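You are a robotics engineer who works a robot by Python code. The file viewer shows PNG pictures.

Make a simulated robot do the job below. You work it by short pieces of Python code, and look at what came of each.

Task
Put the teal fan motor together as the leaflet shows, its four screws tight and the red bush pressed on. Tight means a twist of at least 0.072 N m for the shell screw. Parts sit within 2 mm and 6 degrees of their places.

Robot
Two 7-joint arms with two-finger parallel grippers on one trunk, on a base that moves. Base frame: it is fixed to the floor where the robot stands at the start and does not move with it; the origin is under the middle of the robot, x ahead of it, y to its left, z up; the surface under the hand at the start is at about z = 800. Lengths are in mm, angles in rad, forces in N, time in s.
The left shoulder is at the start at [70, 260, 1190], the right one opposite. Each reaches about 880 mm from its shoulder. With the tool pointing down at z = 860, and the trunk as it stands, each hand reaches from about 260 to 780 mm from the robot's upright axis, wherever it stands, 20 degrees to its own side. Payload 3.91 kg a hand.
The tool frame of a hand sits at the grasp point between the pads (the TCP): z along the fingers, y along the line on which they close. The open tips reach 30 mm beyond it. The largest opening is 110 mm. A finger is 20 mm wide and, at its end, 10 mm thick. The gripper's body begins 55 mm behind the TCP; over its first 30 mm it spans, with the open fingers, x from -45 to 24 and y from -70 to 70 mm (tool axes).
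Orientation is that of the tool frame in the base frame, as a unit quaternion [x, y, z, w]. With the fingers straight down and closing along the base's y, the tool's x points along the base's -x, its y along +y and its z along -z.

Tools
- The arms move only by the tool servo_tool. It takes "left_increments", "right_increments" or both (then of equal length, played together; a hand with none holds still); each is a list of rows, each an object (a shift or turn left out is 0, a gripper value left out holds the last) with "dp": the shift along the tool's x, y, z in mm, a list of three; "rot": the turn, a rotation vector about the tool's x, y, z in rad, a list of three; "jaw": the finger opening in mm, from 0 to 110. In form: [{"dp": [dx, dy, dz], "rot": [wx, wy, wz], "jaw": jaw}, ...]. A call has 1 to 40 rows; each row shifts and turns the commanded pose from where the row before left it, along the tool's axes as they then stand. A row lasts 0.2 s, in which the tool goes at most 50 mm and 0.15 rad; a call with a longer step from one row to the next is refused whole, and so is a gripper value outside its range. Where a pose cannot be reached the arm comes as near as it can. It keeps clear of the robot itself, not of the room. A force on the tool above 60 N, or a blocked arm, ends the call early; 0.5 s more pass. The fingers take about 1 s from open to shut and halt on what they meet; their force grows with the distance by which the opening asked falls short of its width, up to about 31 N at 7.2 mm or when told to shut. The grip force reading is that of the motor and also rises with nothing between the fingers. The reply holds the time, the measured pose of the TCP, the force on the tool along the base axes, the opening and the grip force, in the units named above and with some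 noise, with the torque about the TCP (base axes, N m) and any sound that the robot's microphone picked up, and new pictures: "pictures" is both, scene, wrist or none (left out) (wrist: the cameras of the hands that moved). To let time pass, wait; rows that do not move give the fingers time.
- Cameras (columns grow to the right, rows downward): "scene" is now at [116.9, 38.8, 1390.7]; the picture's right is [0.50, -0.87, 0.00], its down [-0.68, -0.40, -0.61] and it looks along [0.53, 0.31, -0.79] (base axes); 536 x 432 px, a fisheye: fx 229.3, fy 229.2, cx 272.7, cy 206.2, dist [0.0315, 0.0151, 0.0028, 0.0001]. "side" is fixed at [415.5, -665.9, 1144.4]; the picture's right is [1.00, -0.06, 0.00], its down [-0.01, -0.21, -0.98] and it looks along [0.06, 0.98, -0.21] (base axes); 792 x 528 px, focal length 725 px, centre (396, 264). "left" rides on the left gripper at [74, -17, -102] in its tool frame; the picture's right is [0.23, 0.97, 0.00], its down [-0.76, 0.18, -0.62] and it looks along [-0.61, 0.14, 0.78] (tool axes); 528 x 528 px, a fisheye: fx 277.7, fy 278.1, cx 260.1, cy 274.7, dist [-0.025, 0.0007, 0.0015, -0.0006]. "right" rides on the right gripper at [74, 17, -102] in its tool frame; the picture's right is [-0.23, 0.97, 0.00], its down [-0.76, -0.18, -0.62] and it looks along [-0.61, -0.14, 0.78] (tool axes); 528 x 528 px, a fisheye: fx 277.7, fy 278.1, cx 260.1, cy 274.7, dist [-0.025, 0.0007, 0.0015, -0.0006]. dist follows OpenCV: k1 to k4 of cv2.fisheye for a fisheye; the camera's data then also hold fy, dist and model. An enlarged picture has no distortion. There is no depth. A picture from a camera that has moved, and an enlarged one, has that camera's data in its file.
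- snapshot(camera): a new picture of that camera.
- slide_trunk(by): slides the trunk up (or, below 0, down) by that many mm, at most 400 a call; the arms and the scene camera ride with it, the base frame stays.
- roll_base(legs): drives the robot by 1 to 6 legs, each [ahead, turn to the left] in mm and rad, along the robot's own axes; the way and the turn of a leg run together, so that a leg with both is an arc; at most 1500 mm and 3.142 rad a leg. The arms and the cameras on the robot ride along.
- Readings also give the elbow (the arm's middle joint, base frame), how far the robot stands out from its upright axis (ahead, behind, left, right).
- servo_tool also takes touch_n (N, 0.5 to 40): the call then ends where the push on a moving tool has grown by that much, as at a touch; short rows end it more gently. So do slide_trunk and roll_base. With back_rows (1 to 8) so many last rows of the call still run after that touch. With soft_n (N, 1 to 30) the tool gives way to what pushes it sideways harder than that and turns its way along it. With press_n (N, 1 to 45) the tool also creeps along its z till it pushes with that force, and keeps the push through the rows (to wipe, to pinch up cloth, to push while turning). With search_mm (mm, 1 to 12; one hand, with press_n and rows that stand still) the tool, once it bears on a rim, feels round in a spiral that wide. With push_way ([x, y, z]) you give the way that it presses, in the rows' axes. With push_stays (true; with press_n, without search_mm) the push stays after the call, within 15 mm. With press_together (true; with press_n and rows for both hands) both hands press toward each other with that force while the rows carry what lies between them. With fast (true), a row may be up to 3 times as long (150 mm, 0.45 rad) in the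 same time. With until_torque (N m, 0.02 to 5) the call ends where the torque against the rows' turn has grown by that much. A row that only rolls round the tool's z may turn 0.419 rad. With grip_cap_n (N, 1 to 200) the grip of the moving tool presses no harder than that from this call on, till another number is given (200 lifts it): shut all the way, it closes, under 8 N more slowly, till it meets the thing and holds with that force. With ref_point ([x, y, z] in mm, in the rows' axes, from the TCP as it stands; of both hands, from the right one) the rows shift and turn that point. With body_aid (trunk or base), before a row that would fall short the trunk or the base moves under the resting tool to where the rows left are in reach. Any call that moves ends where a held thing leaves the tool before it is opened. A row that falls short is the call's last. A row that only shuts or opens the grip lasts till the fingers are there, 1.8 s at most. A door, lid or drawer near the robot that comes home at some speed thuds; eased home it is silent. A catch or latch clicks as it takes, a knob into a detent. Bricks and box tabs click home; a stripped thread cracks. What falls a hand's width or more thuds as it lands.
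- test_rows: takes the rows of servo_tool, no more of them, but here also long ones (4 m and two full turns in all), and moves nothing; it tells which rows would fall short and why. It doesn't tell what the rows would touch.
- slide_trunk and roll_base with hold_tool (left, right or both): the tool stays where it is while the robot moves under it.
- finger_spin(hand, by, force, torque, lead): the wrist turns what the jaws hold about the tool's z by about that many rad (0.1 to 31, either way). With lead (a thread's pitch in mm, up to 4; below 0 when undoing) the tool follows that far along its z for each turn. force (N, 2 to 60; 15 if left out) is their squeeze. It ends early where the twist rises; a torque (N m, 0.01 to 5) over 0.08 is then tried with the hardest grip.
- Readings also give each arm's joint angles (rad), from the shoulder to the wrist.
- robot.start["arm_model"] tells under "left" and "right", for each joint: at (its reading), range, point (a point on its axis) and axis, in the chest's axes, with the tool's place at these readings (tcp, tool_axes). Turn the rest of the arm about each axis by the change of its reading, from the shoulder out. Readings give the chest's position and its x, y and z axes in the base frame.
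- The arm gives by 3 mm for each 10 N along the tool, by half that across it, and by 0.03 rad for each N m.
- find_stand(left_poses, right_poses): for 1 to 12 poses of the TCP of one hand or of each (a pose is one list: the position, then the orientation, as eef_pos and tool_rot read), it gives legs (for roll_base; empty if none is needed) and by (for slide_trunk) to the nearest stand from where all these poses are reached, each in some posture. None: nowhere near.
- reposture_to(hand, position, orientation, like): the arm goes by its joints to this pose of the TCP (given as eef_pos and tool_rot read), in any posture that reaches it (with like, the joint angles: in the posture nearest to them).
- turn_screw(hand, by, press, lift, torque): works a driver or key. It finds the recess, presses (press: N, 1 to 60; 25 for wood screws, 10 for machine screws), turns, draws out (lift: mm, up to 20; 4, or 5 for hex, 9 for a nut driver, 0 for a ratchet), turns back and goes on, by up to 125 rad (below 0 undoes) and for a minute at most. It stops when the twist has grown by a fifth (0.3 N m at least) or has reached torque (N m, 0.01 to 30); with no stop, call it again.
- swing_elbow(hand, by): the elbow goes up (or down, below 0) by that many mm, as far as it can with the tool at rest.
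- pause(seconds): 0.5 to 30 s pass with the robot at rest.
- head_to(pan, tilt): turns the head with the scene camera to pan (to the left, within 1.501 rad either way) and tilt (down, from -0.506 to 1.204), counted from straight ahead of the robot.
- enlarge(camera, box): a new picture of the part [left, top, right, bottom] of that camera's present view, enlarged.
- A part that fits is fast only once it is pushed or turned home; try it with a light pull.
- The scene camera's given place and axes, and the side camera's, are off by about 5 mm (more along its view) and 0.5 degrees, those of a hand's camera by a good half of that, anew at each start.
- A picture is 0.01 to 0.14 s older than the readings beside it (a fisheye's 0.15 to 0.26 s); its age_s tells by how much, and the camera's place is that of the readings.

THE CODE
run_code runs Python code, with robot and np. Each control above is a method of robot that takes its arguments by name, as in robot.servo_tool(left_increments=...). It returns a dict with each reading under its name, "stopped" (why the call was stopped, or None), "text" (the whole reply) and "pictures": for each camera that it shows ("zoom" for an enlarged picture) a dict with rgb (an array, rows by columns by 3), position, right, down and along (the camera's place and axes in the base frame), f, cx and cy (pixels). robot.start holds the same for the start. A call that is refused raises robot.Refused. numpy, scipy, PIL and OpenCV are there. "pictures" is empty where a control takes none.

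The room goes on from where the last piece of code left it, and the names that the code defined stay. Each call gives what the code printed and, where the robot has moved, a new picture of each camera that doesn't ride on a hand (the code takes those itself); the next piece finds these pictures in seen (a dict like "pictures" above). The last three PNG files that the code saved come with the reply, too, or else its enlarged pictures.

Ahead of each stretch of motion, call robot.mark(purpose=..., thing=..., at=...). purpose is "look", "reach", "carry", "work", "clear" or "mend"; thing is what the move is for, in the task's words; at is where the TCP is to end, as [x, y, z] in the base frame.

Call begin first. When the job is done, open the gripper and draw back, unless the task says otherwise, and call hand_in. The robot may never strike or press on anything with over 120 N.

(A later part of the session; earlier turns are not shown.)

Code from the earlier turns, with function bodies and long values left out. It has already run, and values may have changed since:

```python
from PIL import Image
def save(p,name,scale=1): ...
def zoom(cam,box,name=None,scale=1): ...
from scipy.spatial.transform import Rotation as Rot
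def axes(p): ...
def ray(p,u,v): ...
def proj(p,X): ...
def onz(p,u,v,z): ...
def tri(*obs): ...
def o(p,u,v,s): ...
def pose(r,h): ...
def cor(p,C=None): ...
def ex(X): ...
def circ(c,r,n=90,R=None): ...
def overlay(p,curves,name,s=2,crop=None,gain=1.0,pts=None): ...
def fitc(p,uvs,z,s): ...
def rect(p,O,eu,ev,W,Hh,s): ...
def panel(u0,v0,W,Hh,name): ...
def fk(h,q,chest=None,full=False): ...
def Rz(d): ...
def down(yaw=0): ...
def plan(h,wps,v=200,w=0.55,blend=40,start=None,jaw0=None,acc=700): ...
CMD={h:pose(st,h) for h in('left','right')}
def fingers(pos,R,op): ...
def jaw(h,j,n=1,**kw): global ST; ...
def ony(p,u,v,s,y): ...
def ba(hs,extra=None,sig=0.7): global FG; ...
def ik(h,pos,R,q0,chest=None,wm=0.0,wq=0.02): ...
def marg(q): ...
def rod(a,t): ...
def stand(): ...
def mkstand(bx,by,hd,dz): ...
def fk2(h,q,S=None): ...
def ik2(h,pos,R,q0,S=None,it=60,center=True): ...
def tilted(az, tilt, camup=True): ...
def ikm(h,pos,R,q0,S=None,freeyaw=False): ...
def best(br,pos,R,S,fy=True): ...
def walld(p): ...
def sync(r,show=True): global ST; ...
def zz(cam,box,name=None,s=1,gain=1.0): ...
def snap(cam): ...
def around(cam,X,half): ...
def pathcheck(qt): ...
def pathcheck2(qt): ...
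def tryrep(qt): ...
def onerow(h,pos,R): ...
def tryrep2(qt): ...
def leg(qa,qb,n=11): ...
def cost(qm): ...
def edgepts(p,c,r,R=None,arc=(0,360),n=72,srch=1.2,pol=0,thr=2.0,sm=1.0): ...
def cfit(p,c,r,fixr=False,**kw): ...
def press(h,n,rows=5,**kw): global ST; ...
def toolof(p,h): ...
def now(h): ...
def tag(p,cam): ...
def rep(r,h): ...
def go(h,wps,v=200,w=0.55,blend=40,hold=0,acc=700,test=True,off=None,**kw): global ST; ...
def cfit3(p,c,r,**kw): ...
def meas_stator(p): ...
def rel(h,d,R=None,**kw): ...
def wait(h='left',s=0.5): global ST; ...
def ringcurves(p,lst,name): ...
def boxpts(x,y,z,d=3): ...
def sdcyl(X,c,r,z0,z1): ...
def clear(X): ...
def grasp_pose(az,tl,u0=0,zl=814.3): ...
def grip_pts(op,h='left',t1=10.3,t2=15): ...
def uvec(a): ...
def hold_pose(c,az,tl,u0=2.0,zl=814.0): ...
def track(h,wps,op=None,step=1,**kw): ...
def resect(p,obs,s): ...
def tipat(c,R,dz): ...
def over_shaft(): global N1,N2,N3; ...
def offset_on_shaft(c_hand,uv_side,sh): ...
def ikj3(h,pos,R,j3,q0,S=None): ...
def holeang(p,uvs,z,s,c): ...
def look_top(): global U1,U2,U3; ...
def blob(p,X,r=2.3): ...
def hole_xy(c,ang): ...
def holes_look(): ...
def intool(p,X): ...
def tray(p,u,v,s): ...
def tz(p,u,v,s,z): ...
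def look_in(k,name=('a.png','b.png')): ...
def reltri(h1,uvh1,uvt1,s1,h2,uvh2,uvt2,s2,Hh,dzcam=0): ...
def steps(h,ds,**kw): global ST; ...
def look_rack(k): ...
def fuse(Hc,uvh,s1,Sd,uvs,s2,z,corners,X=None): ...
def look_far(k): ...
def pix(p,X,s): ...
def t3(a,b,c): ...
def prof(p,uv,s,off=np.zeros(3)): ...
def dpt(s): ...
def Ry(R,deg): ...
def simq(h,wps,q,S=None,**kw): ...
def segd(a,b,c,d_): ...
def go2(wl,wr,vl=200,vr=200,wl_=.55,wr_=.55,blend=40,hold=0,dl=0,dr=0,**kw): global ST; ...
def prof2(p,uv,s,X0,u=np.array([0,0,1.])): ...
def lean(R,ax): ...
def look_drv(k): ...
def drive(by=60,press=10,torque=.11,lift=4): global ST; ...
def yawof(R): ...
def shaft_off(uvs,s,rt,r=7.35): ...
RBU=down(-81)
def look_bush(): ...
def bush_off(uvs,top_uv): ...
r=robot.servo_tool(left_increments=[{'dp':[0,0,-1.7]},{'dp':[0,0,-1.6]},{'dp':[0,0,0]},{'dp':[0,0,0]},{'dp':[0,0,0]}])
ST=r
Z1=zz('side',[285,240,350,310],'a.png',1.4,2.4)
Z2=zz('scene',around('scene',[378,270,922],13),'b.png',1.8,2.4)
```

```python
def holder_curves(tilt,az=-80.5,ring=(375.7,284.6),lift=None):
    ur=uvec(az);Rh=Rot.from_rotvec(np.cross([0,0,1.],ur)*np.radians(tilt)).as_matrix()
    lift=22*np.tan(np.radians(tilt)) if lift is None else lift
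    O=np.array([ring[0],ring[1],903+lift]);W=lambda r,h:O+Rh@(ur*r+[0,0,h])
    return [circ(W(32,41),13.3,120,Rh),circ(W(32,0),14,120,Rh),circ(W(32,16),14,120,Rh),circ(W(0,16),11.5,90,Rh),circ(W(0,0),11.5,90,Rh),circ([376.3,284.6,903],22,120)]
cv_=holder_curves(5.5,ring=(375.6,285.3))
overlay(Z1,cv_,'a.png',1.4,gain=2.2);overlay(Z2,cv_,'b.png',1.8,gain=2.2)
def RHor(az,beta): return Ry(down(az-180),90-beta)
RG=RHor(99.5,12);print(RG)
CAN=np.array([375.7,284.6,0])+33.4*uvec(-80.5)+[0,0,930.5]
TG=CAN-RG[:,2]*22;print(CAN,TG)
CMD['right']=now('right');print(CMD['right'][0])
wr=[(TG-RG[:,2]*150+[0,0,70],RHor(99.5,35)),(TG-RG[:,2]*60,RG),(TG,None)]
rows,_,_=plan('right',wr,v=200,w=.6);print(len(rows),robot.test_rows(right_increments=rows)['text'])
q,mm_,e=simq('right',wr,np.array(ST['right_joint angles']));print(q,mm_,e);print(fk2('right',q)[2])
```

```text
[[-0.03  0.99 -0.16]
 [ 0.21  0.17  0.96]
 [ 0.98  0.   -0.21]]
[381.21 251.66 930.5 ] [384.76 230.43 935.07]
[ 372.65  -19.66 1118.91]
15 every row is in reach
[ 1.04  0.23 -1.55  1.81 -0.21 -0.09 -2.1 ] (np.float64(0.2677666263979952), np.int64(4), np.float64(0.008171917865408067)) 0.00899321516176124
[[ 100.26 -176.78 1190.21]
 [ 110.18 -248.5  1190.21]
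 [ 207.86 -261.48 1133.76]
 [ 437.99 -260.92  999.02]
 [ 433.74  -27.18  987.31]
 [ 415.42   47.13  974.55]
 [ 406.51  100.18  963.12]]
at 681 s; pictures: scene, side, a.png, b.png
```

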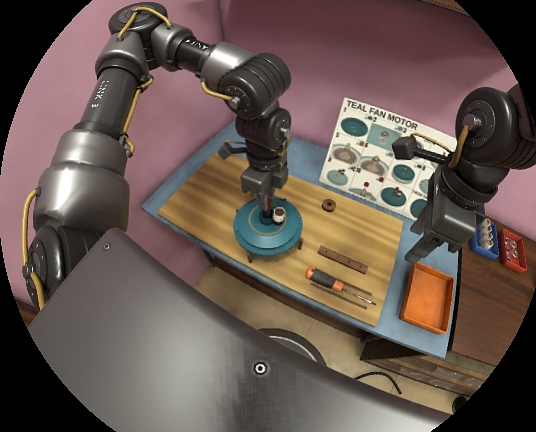

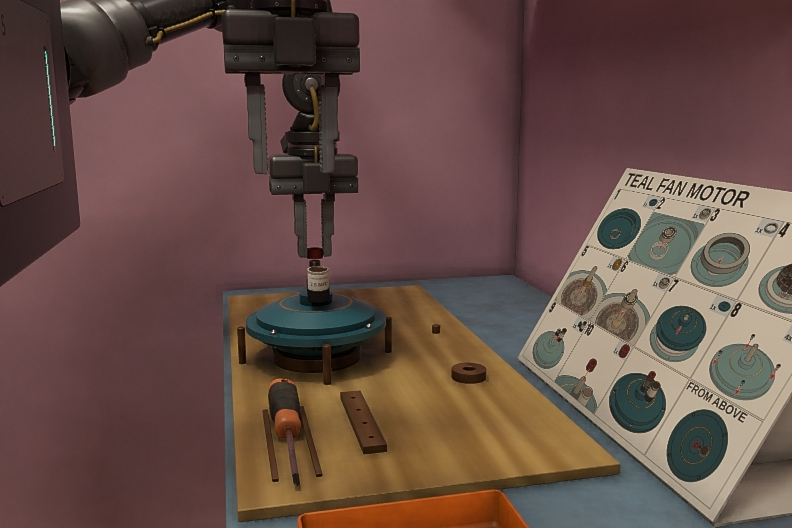

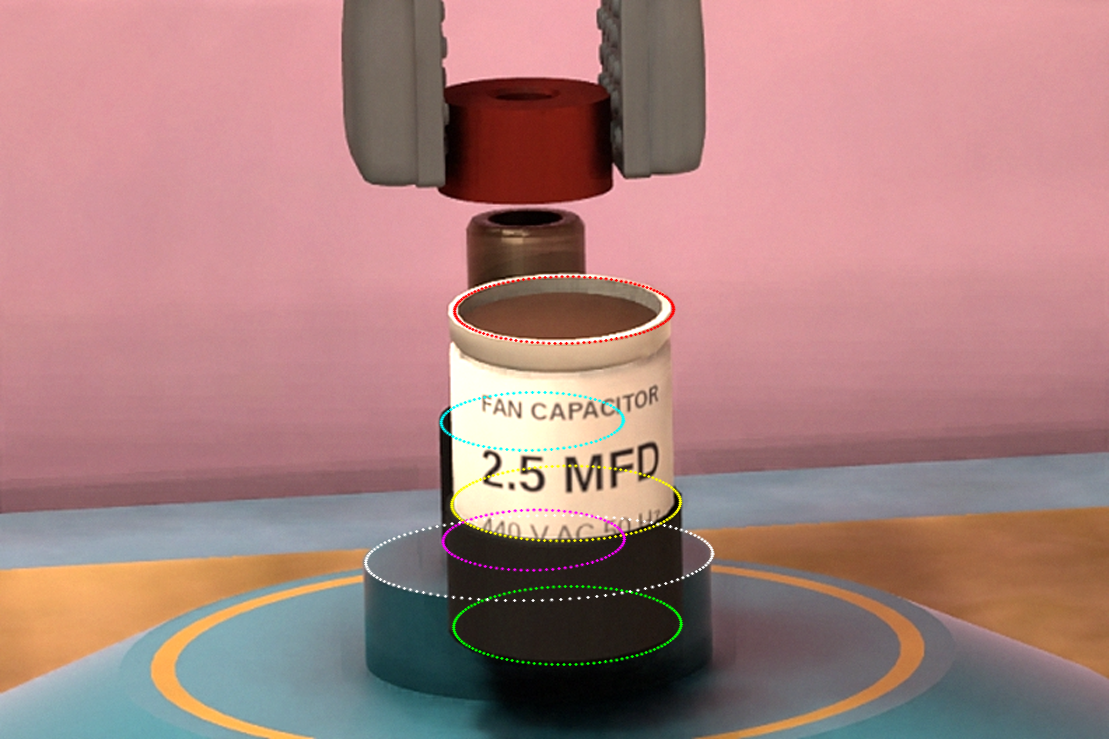

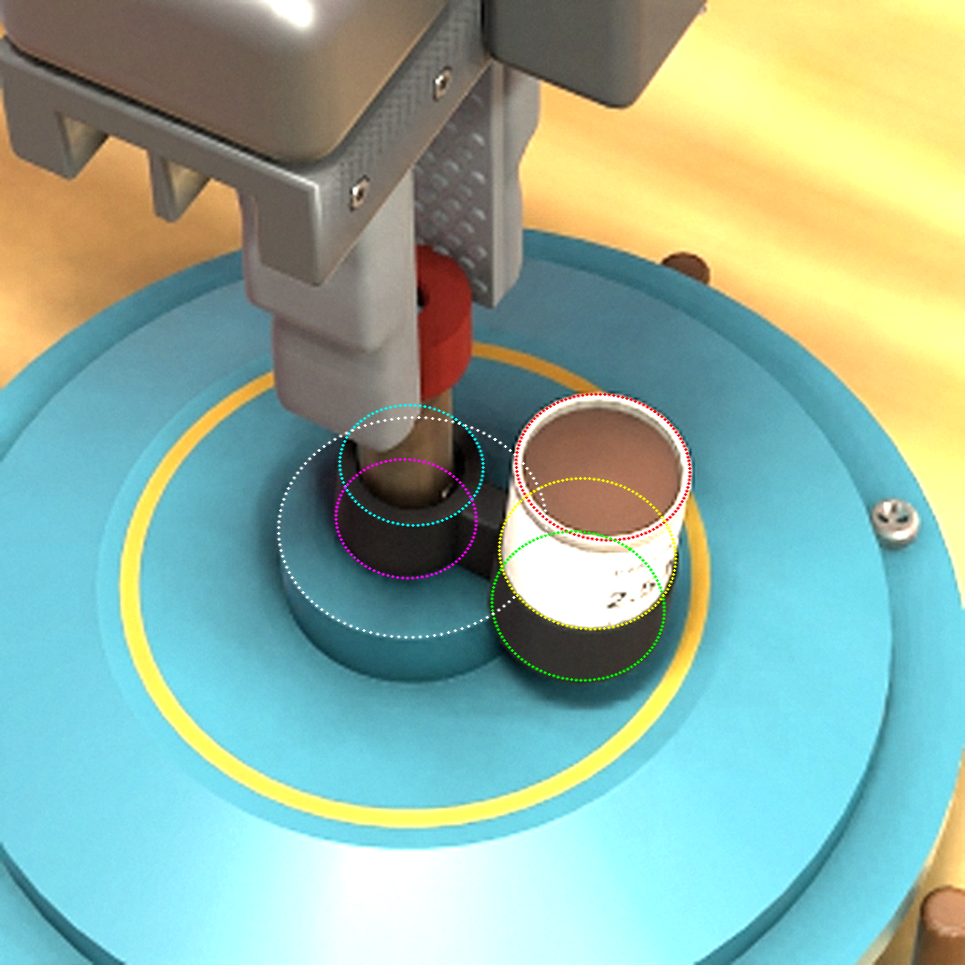

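```python
print(now('left')); print(now('right'))
```

```text
(array([377.05, 285.24, 982.78]), array([[-0.16,  0.99, -0.  ],
       [ 0.99,  0.16,  0.  ],
       [ 0.  , -0.  , -1.  ]]))
(array([ 372.65,  -19.66, 1118.91]), array([[-0.15,  0.99,  0.  ],
       [ 0.99,  0.15, -0.01],
       [-0.01, -0.  , -1.  ]]))
at 681 s; pictures: none, as the robot has not moved
```

```python
S=snap('side'); Image.fromarray(S['rgb']).save('a.png')
P=zz('side',[270,225,370,325],'b.png',1.3,2.0)
Q=zz('scene',around('scene',[378,270,922],30),'c.png',1.6,2.0)
```

```text
at 681 s; pictures: a.png, b.png, c.png
```

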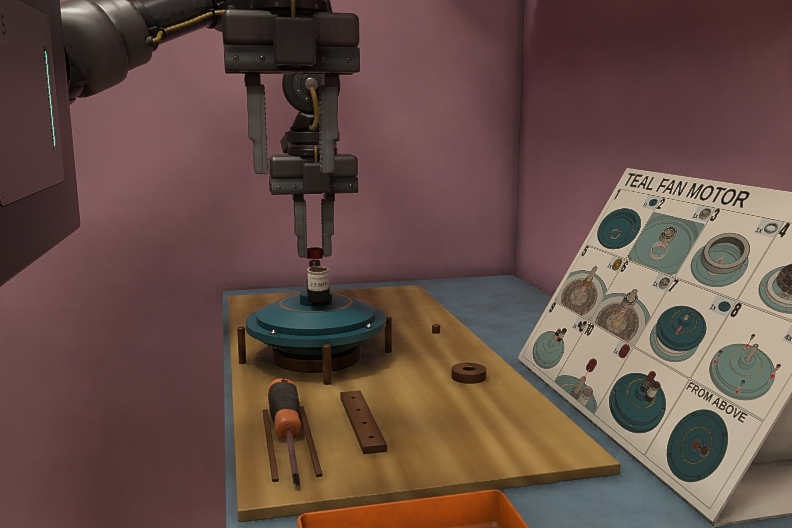

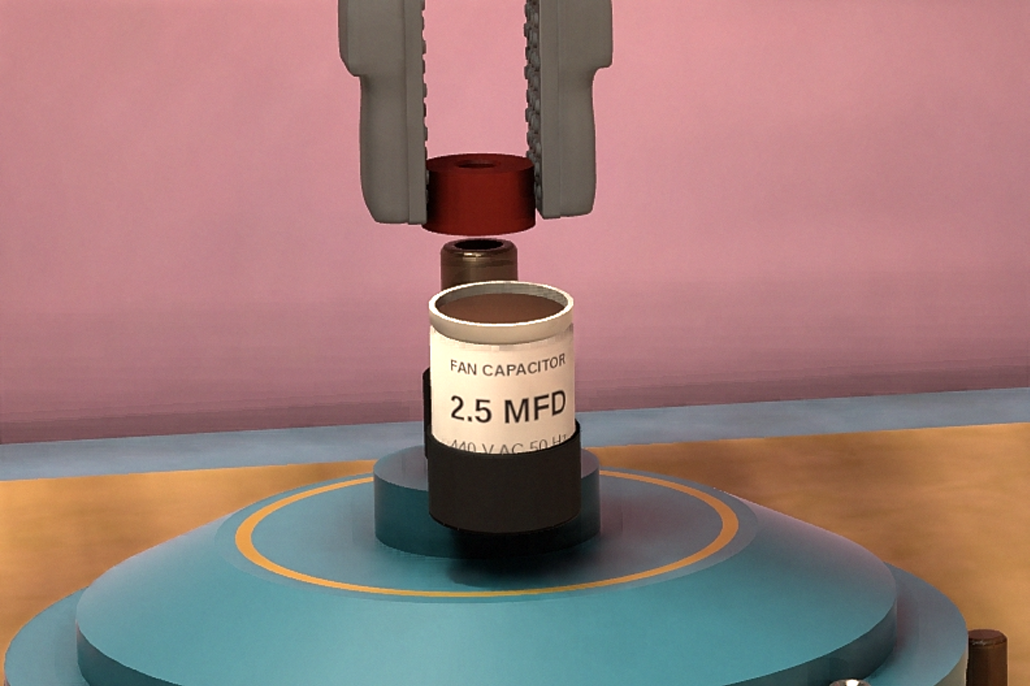

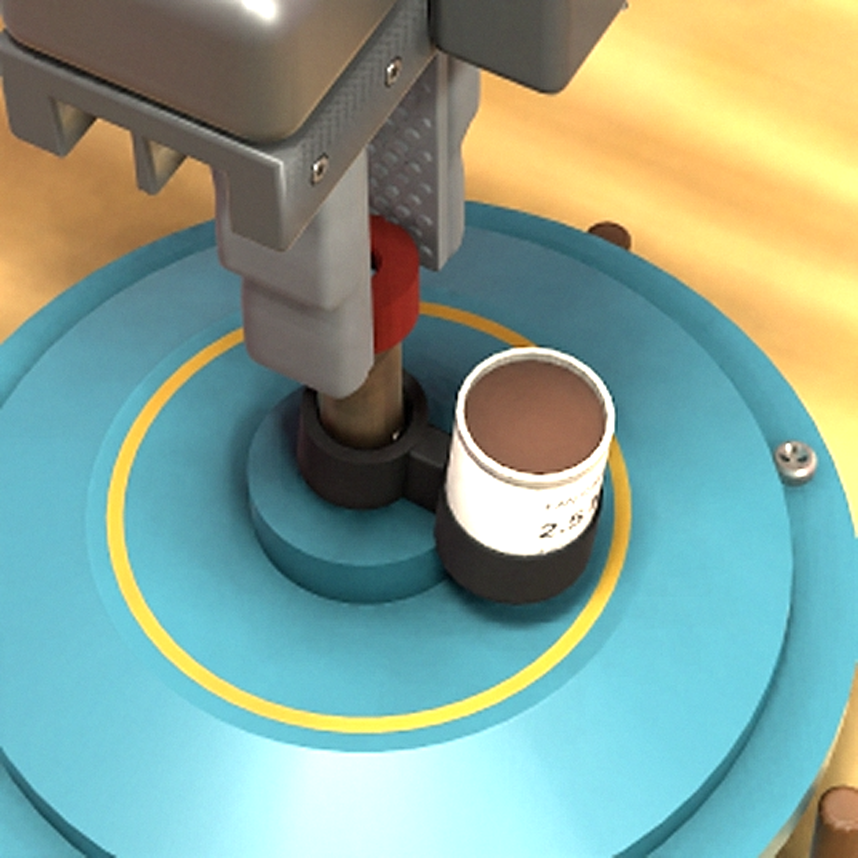

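```python
print(RG,CAN,TG)
robot.mark(purpose='mend',thing='capacitor holder',at=[float(x) for x in TG-RG[:,2]*45])
r=go('right',[(TG-RG[:,2]*150+[0,0,70],RHor(99.5,35),46),(TG-RG[:,2]*45,RG,46)],v=160,w=0.55,hold=2)
P=snap('right'); Image.fromarray(P['rgb']).save('a.png')
```

```text
[[-0.03  0.99 -0.16]
 [ 0.21  0.17  0.96]
 [ 0.98  0.   -0.21]] [381.21 251.66 930.5 ] [384.76 230.43 935.07]
right t 684.4  pos [393.84 185.23 943.66] rd [-1.04  1.47  1.64] err [ 1.81 -1.79 -0.77] rerr [ 0.01  0.13 -0.13] F [0.2, 0.5, -0.7] M [0.01, -0.01, 0.0] op 46.6 0.1
   q [1.107, 0.356, -1.628, 1.904, -0.147, -0.049, -2.054] elbow [443.2, -308.1, 1026.8] chest [4.6, 1.1, 1191.9]
at 684 s; pictures: scene, side, a.png
```

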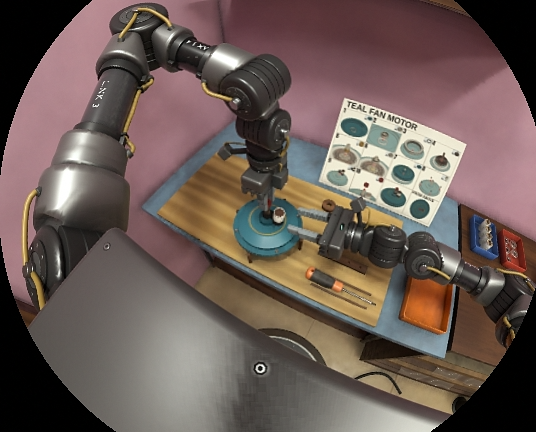

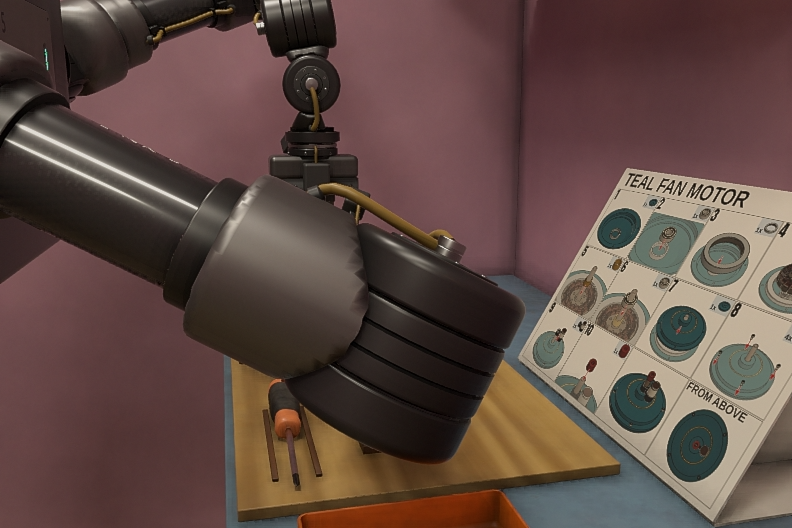

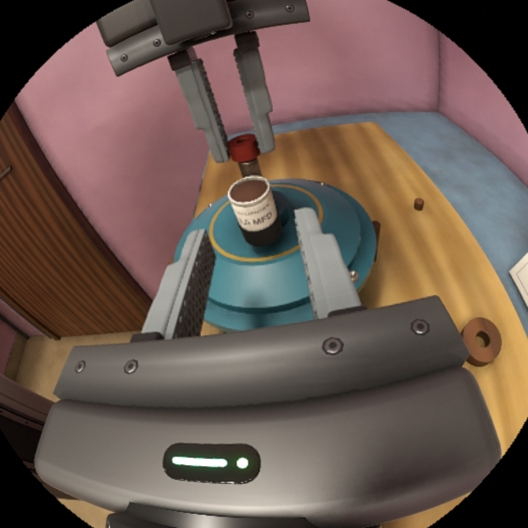

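```python
def fing(h,op):
    p,R=now(h);C=[]
    for sg in(-1,1):
        pts=[]
        for x in np.linspace(-10,10,15): pts.append([x,sg*op/2,30]); pts.append([x,sg*(op/2+10),30])
        for z in np.linspace(0,30,20): pts.append([10,sg*op/2,z]); pts.append([-10,sg*op/2,z]);pts.append([10,sg*(op/2+10),z])
        C.append(p+np.array(pts)@R.T)
    return C
R1=zz('right',[170,120,350,300])
cv=holder_curves(5.5,ring=(375.6,285.3))
overlay(R1,cv+fing('right',46.6),'a.png',s=2,gain=1.6)
Q=zz('scene',around('scene',[385,235,925],32))
overlay(Q,cv+fing('right',46.6),'b.png',s=2,gain=1.6)
print(R1['rgb'].shape,Q['rgb'].shape)
```

```text
(528, 528, 3) (536, 536, 3)
at 684 s; pictures: a.png, b.png
```

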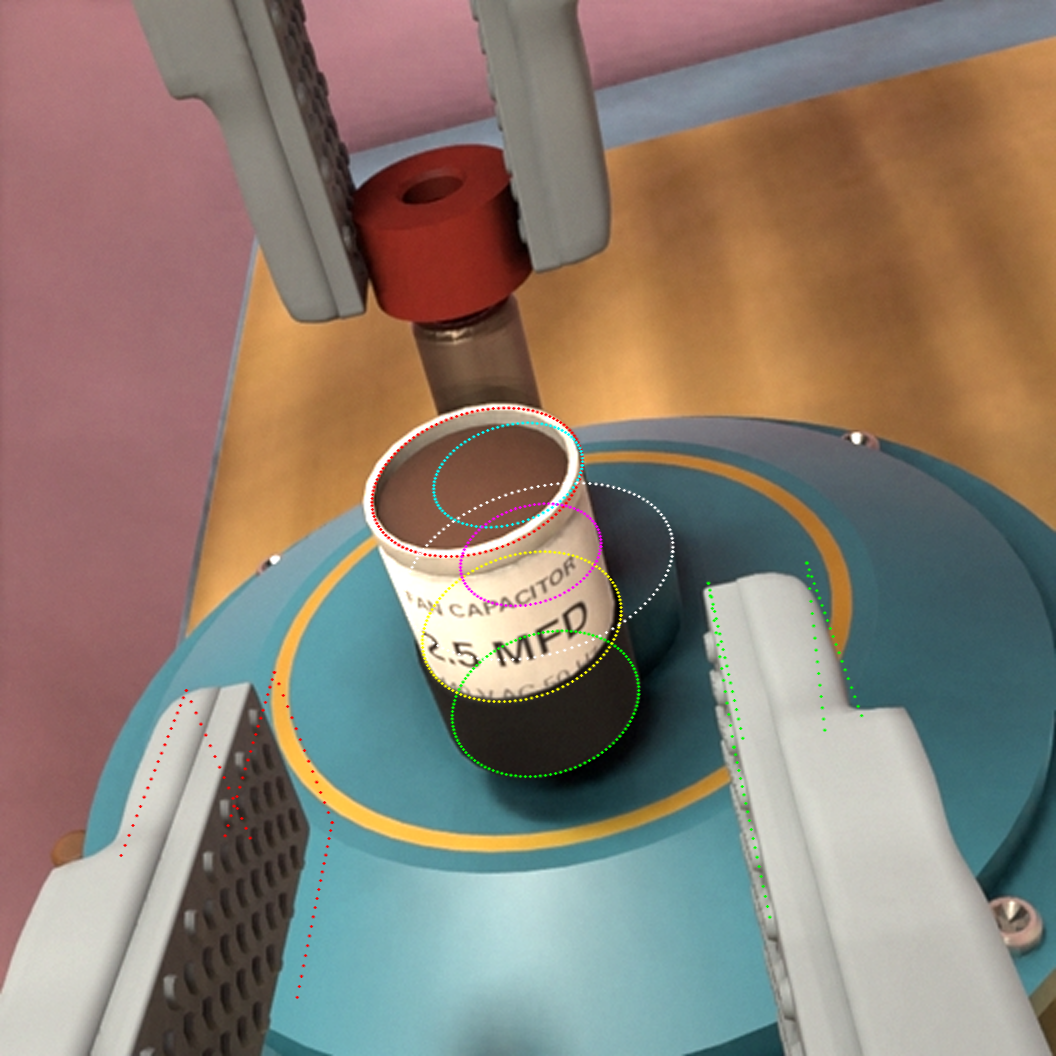

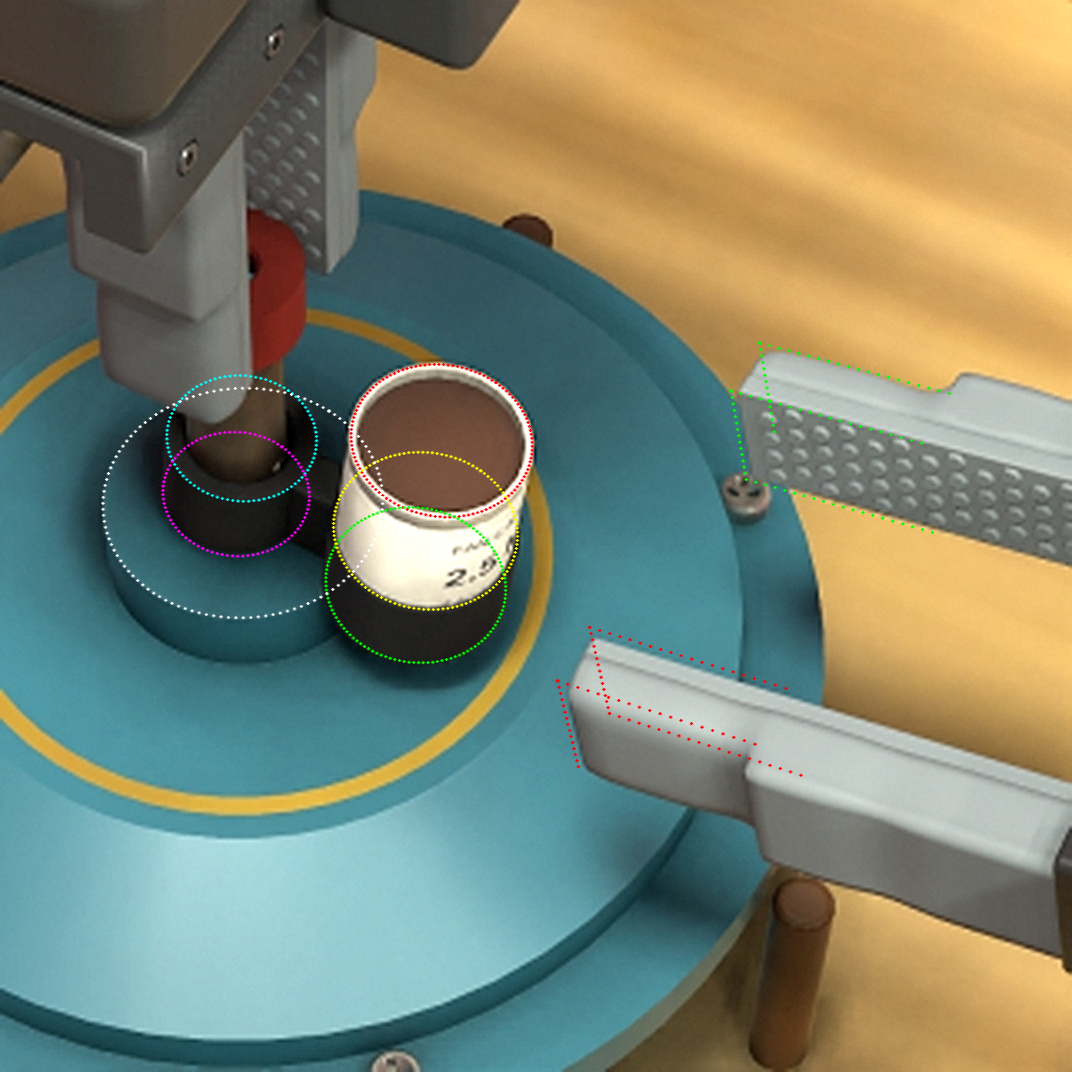

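```python
robot.mark(purpose='mend',thing='capacitor holder',at=[float(x) for x in TG])
r=go('right',[(TG,RG,42)],v=60,hold=2)
R1=zz('right',[170,140,350,320])
overlay(R1,cv+fing('right',r['right_opening']),'a.png',s=2,gain=1.6)
Q=zz('scene',around('scene',[381,255,925],24))
overlay(Q,cv+fing('right',r['right_opening']),'b.png',s=2,gain=1.6)
```

```text
right t 686.0  pos [383.61 232.92 935.55] rd [ 0.89 -0.82 -0.45] err [-1.15  2.49  0.48] rerr [-0.21  0.14 -0.05] F [0.5, 0.8, -0.1] M [-0.02, -0.01, 0.03] op 42.3 0.1
   q [1.084, 0.227, -1.628, 1.803, -0.145, -0.079, -2.063] elbow [445.3, -256.8, 1016.5] chest [4.5, 0.9, 1191.9]
at 686 s; pictures: scene, side, a.png, b.png
```

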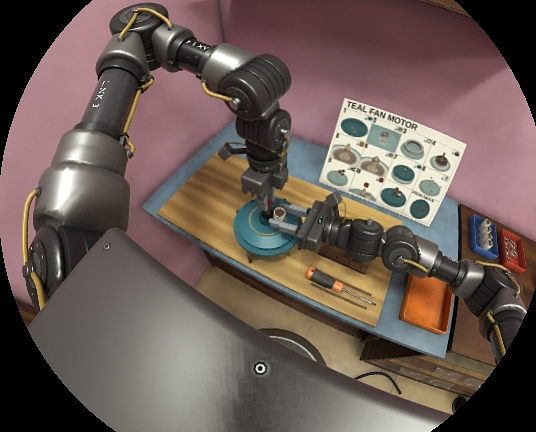

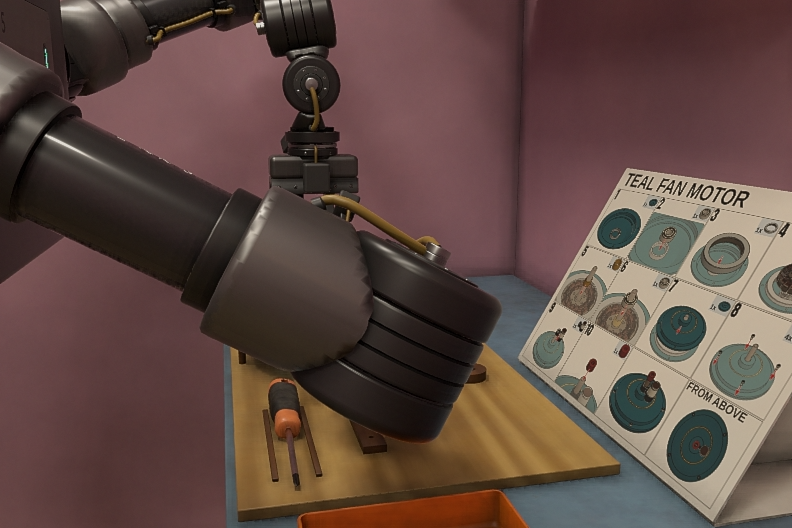

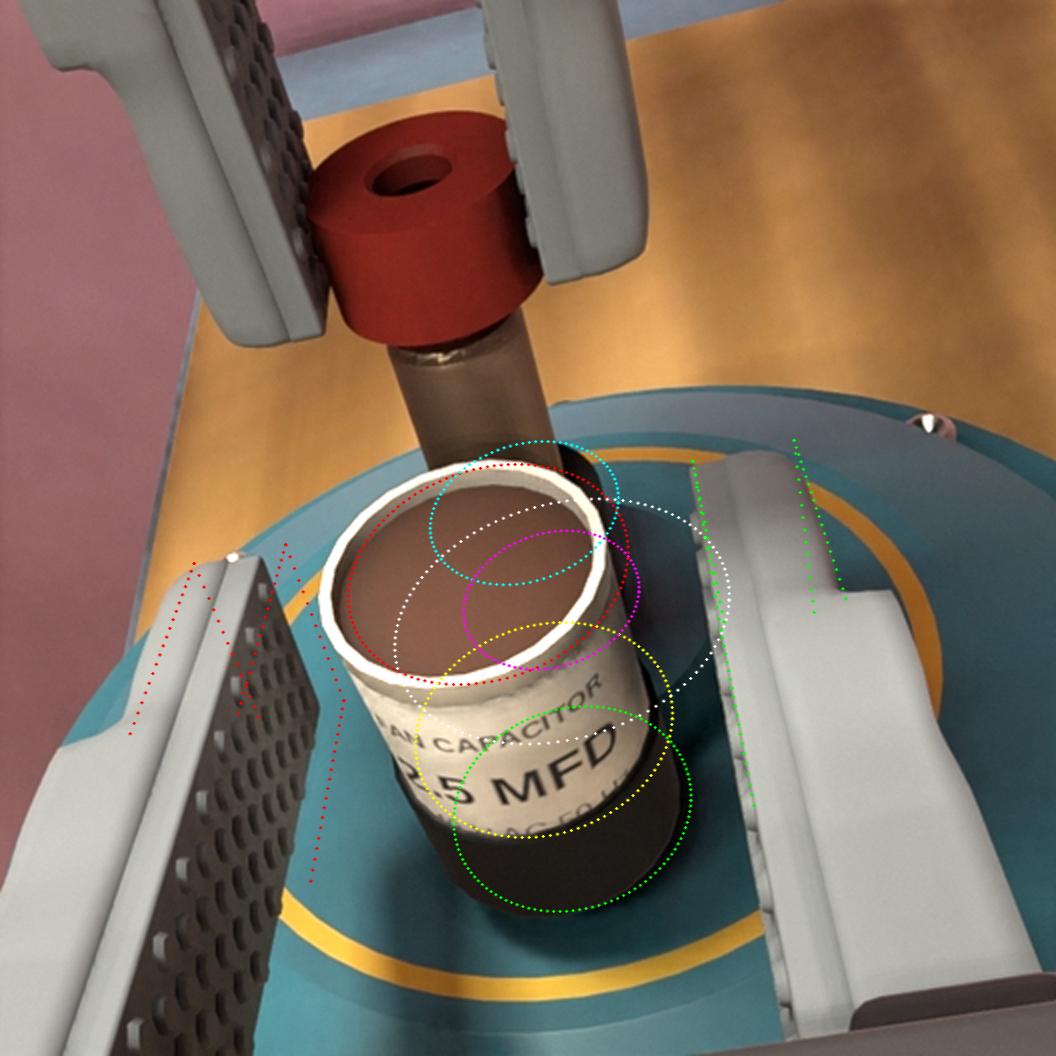

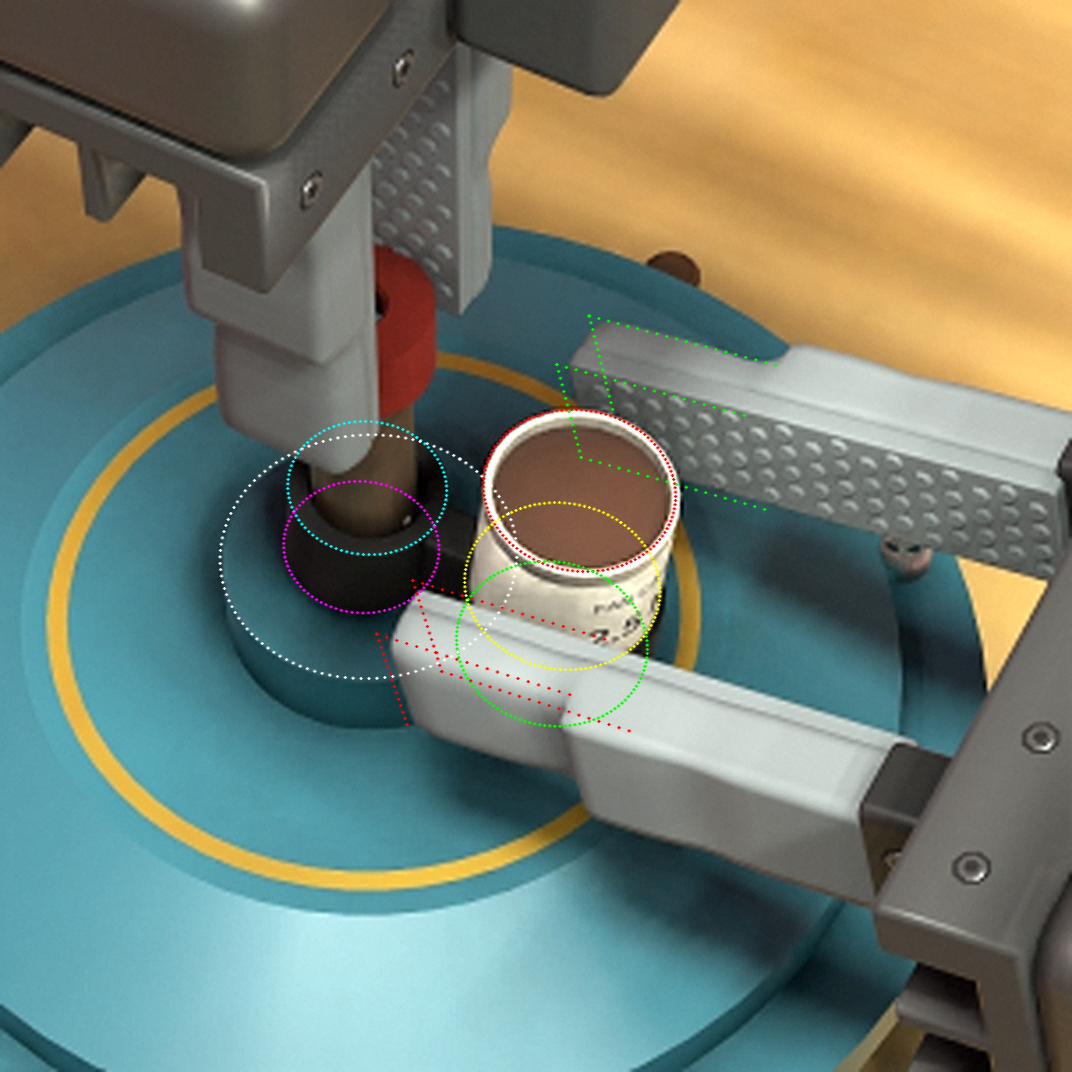

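```python
r=jaw('right',0,n=4,grip_cap_n=14)
R1=zz('right',[170,140,350,320])
overlay(R1,cv,'a.png',s=2,gain=1.6)
Q=zz('scene',around('scene',[381,262,925],20))
overlay(Q,cv,'b.png',s=2,gain=1.8)
L1=zz('left',around('left',[378,272,925],60))
overlay(L1,cv,'c.png',s=2,gain=2)
```

```text
right t 687.9  pos [383.71 232.94 935.09] rd [ 0.89 -0.74 -0.49] err [-1.05  2.51  0.02] rerr [-0.18  0.14 -0.19] F [0.2, 0.8, 0.4] M [0.02, -0.03, -0.1] op 26.0 11.5
   q [1.082, 0.229, -1.628, 1.803, -0.143, -0.082, -2.065] elbow [444.4, -254.3, 1015.6] chest [4.7, 1.2, 1191.9]
at 688 s; pictures: scene, side, a.png, b.png, c.png
```

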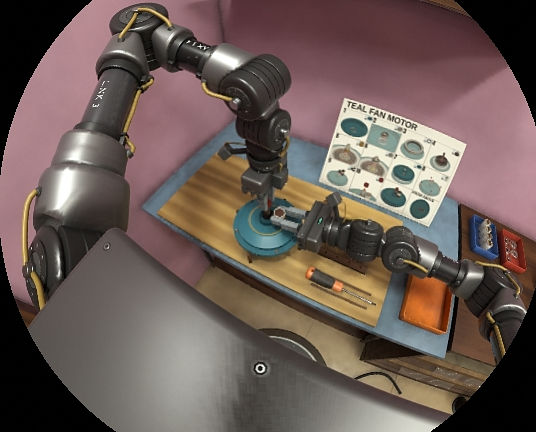

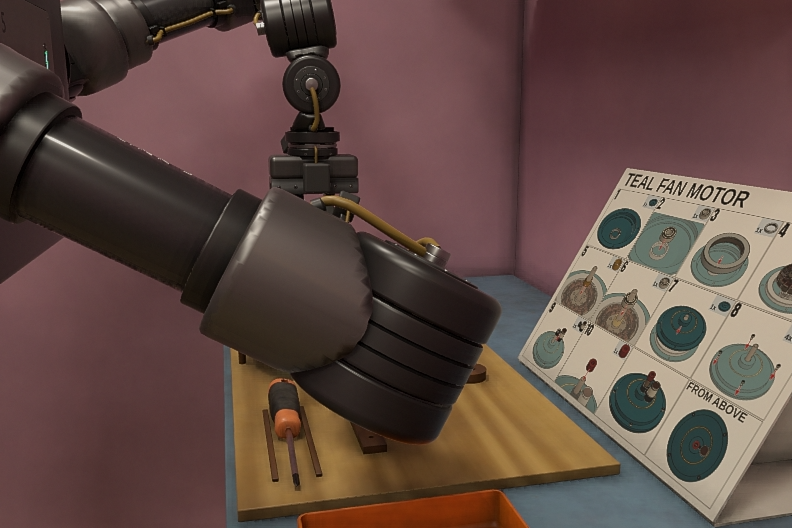

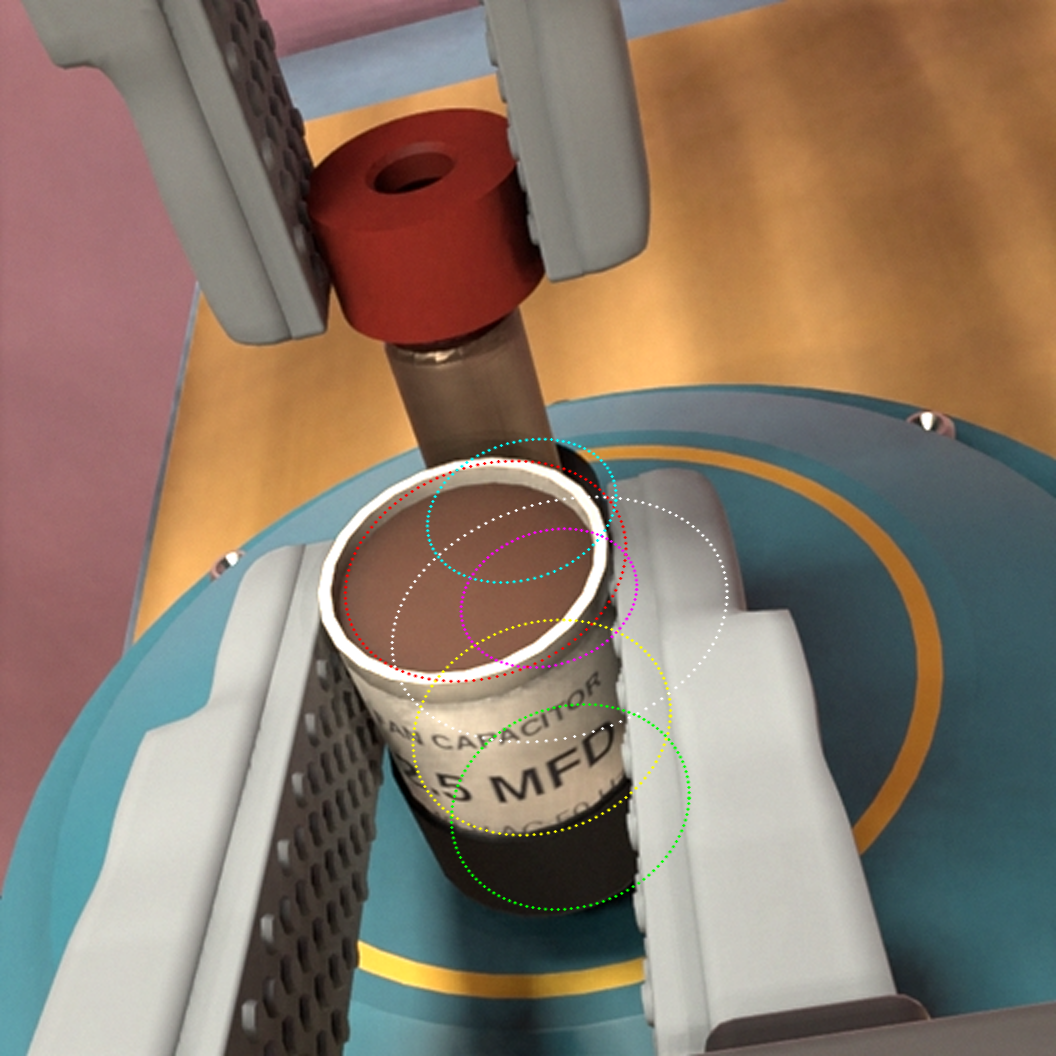

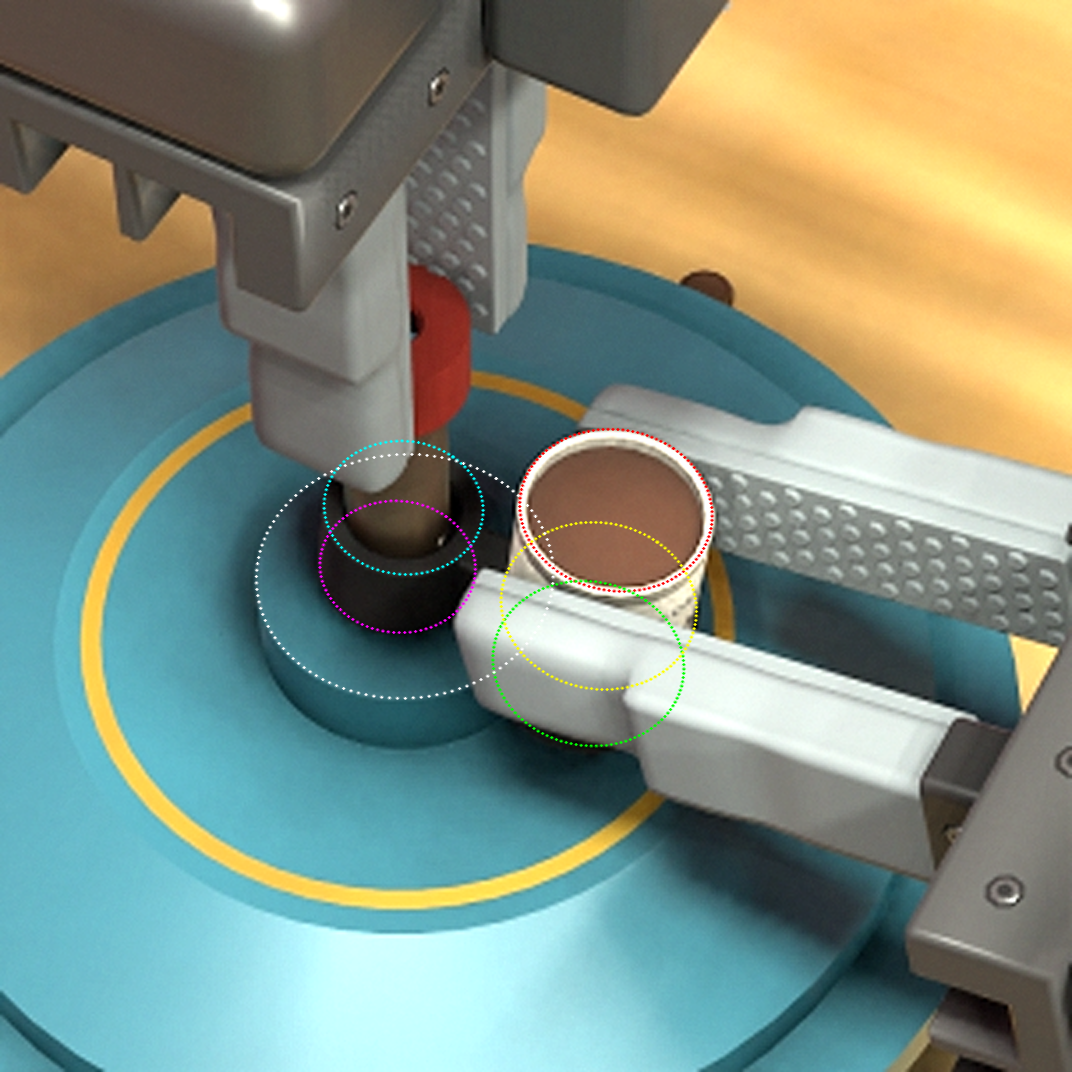

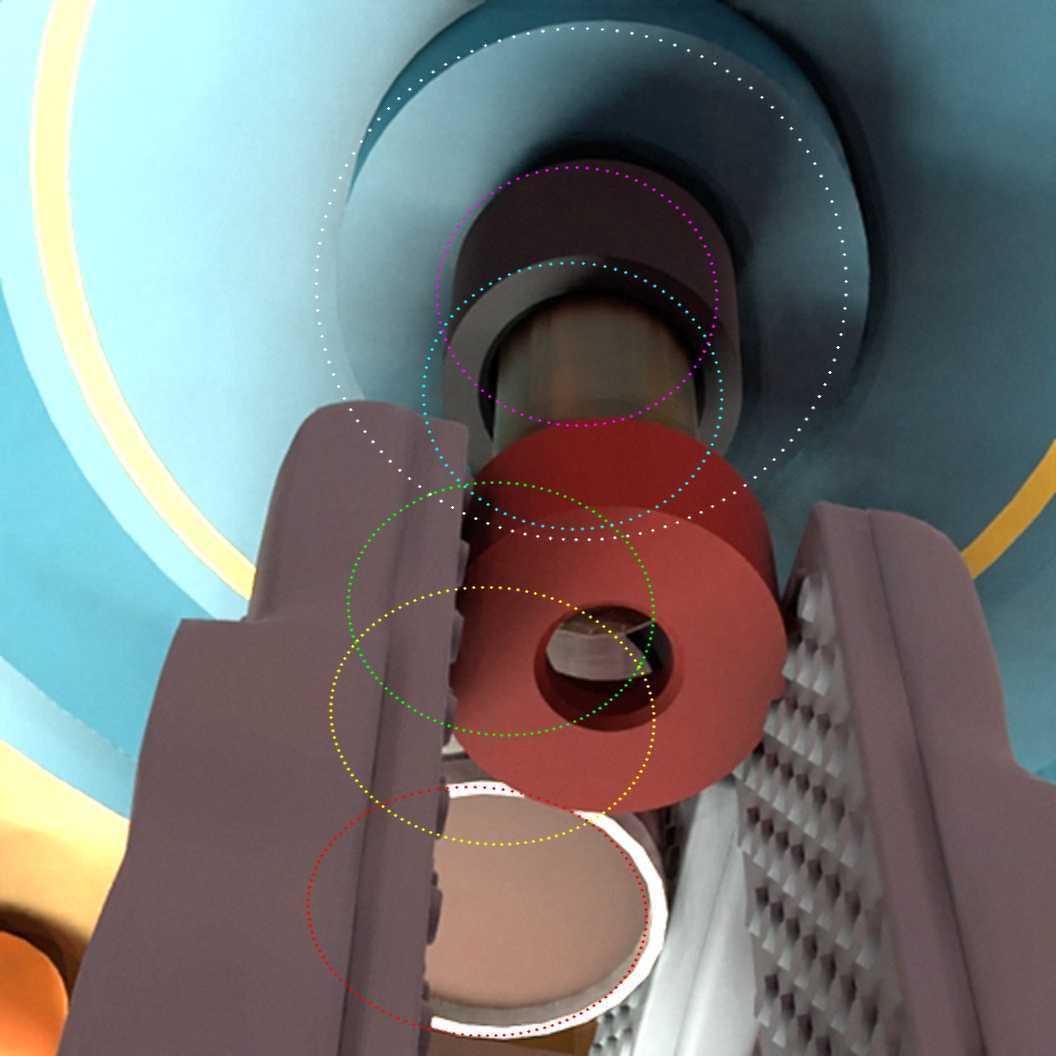

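```python
L0=zz('left',around('left',[377,288,912],32))
ur=uvec(-80.5);Rh=Rot.from_rotvec(np.cross([0,0,1.],ur)*np.radians(5.5)).as_matrix()
O1=np.array([375.6,285.3,903+22*np.tan(np.radians(5.5))]);O2=np.array([375.75,284.1,903.0])
p,R=now('right')
p2=O2+Rh.T@(p-O1);R2=Rh.T@CMD['right'][1]
print(p2-p)
robot.mark(purpose='mend',thing='capacitor holder',at=[float(x) for x in p2])
r=go('right',[(p2,R2)],v=8,w=0.1,hold=3)
L1=zz('left',around('left',[377,288,912],32))
cv0=holder_curves(0,ring=(375.75,284.0))
Image.fromarray(np.clip(np.hstack([L0['rgb'],L1['rgb']])*2.5,0,255).astype(np.uint8)).resize((1584,792),Image.BICUBIC).save('a.png')
Q=zz('scene',around('scene',[381,262,925],20))
overlay(Q,cv0,'b.png',s=2,gain=1.8)
```

```text
[-0.36  1.87  2.82]
right t 689.6  pos [382.74 233.96 937.5 ] rd [-0.04 -0.26 -0.3 ] err [-0.61 -0.85 -0.42] rerr [ 0.52 -0.07 -0.41] F [2.0, 1.5, 1.7] M [0.08, -0.02, -0.05] op 26.0 12.0
   q [1.138, 0.213, -1.634, 1.829, -0.22, -0.152, -1.997] elbow [451.5, -250.8, 1033.3] chest [4.7, 1.4, 1191.9]
at 690 s; pictures: scene, side, a.png, b.png
```

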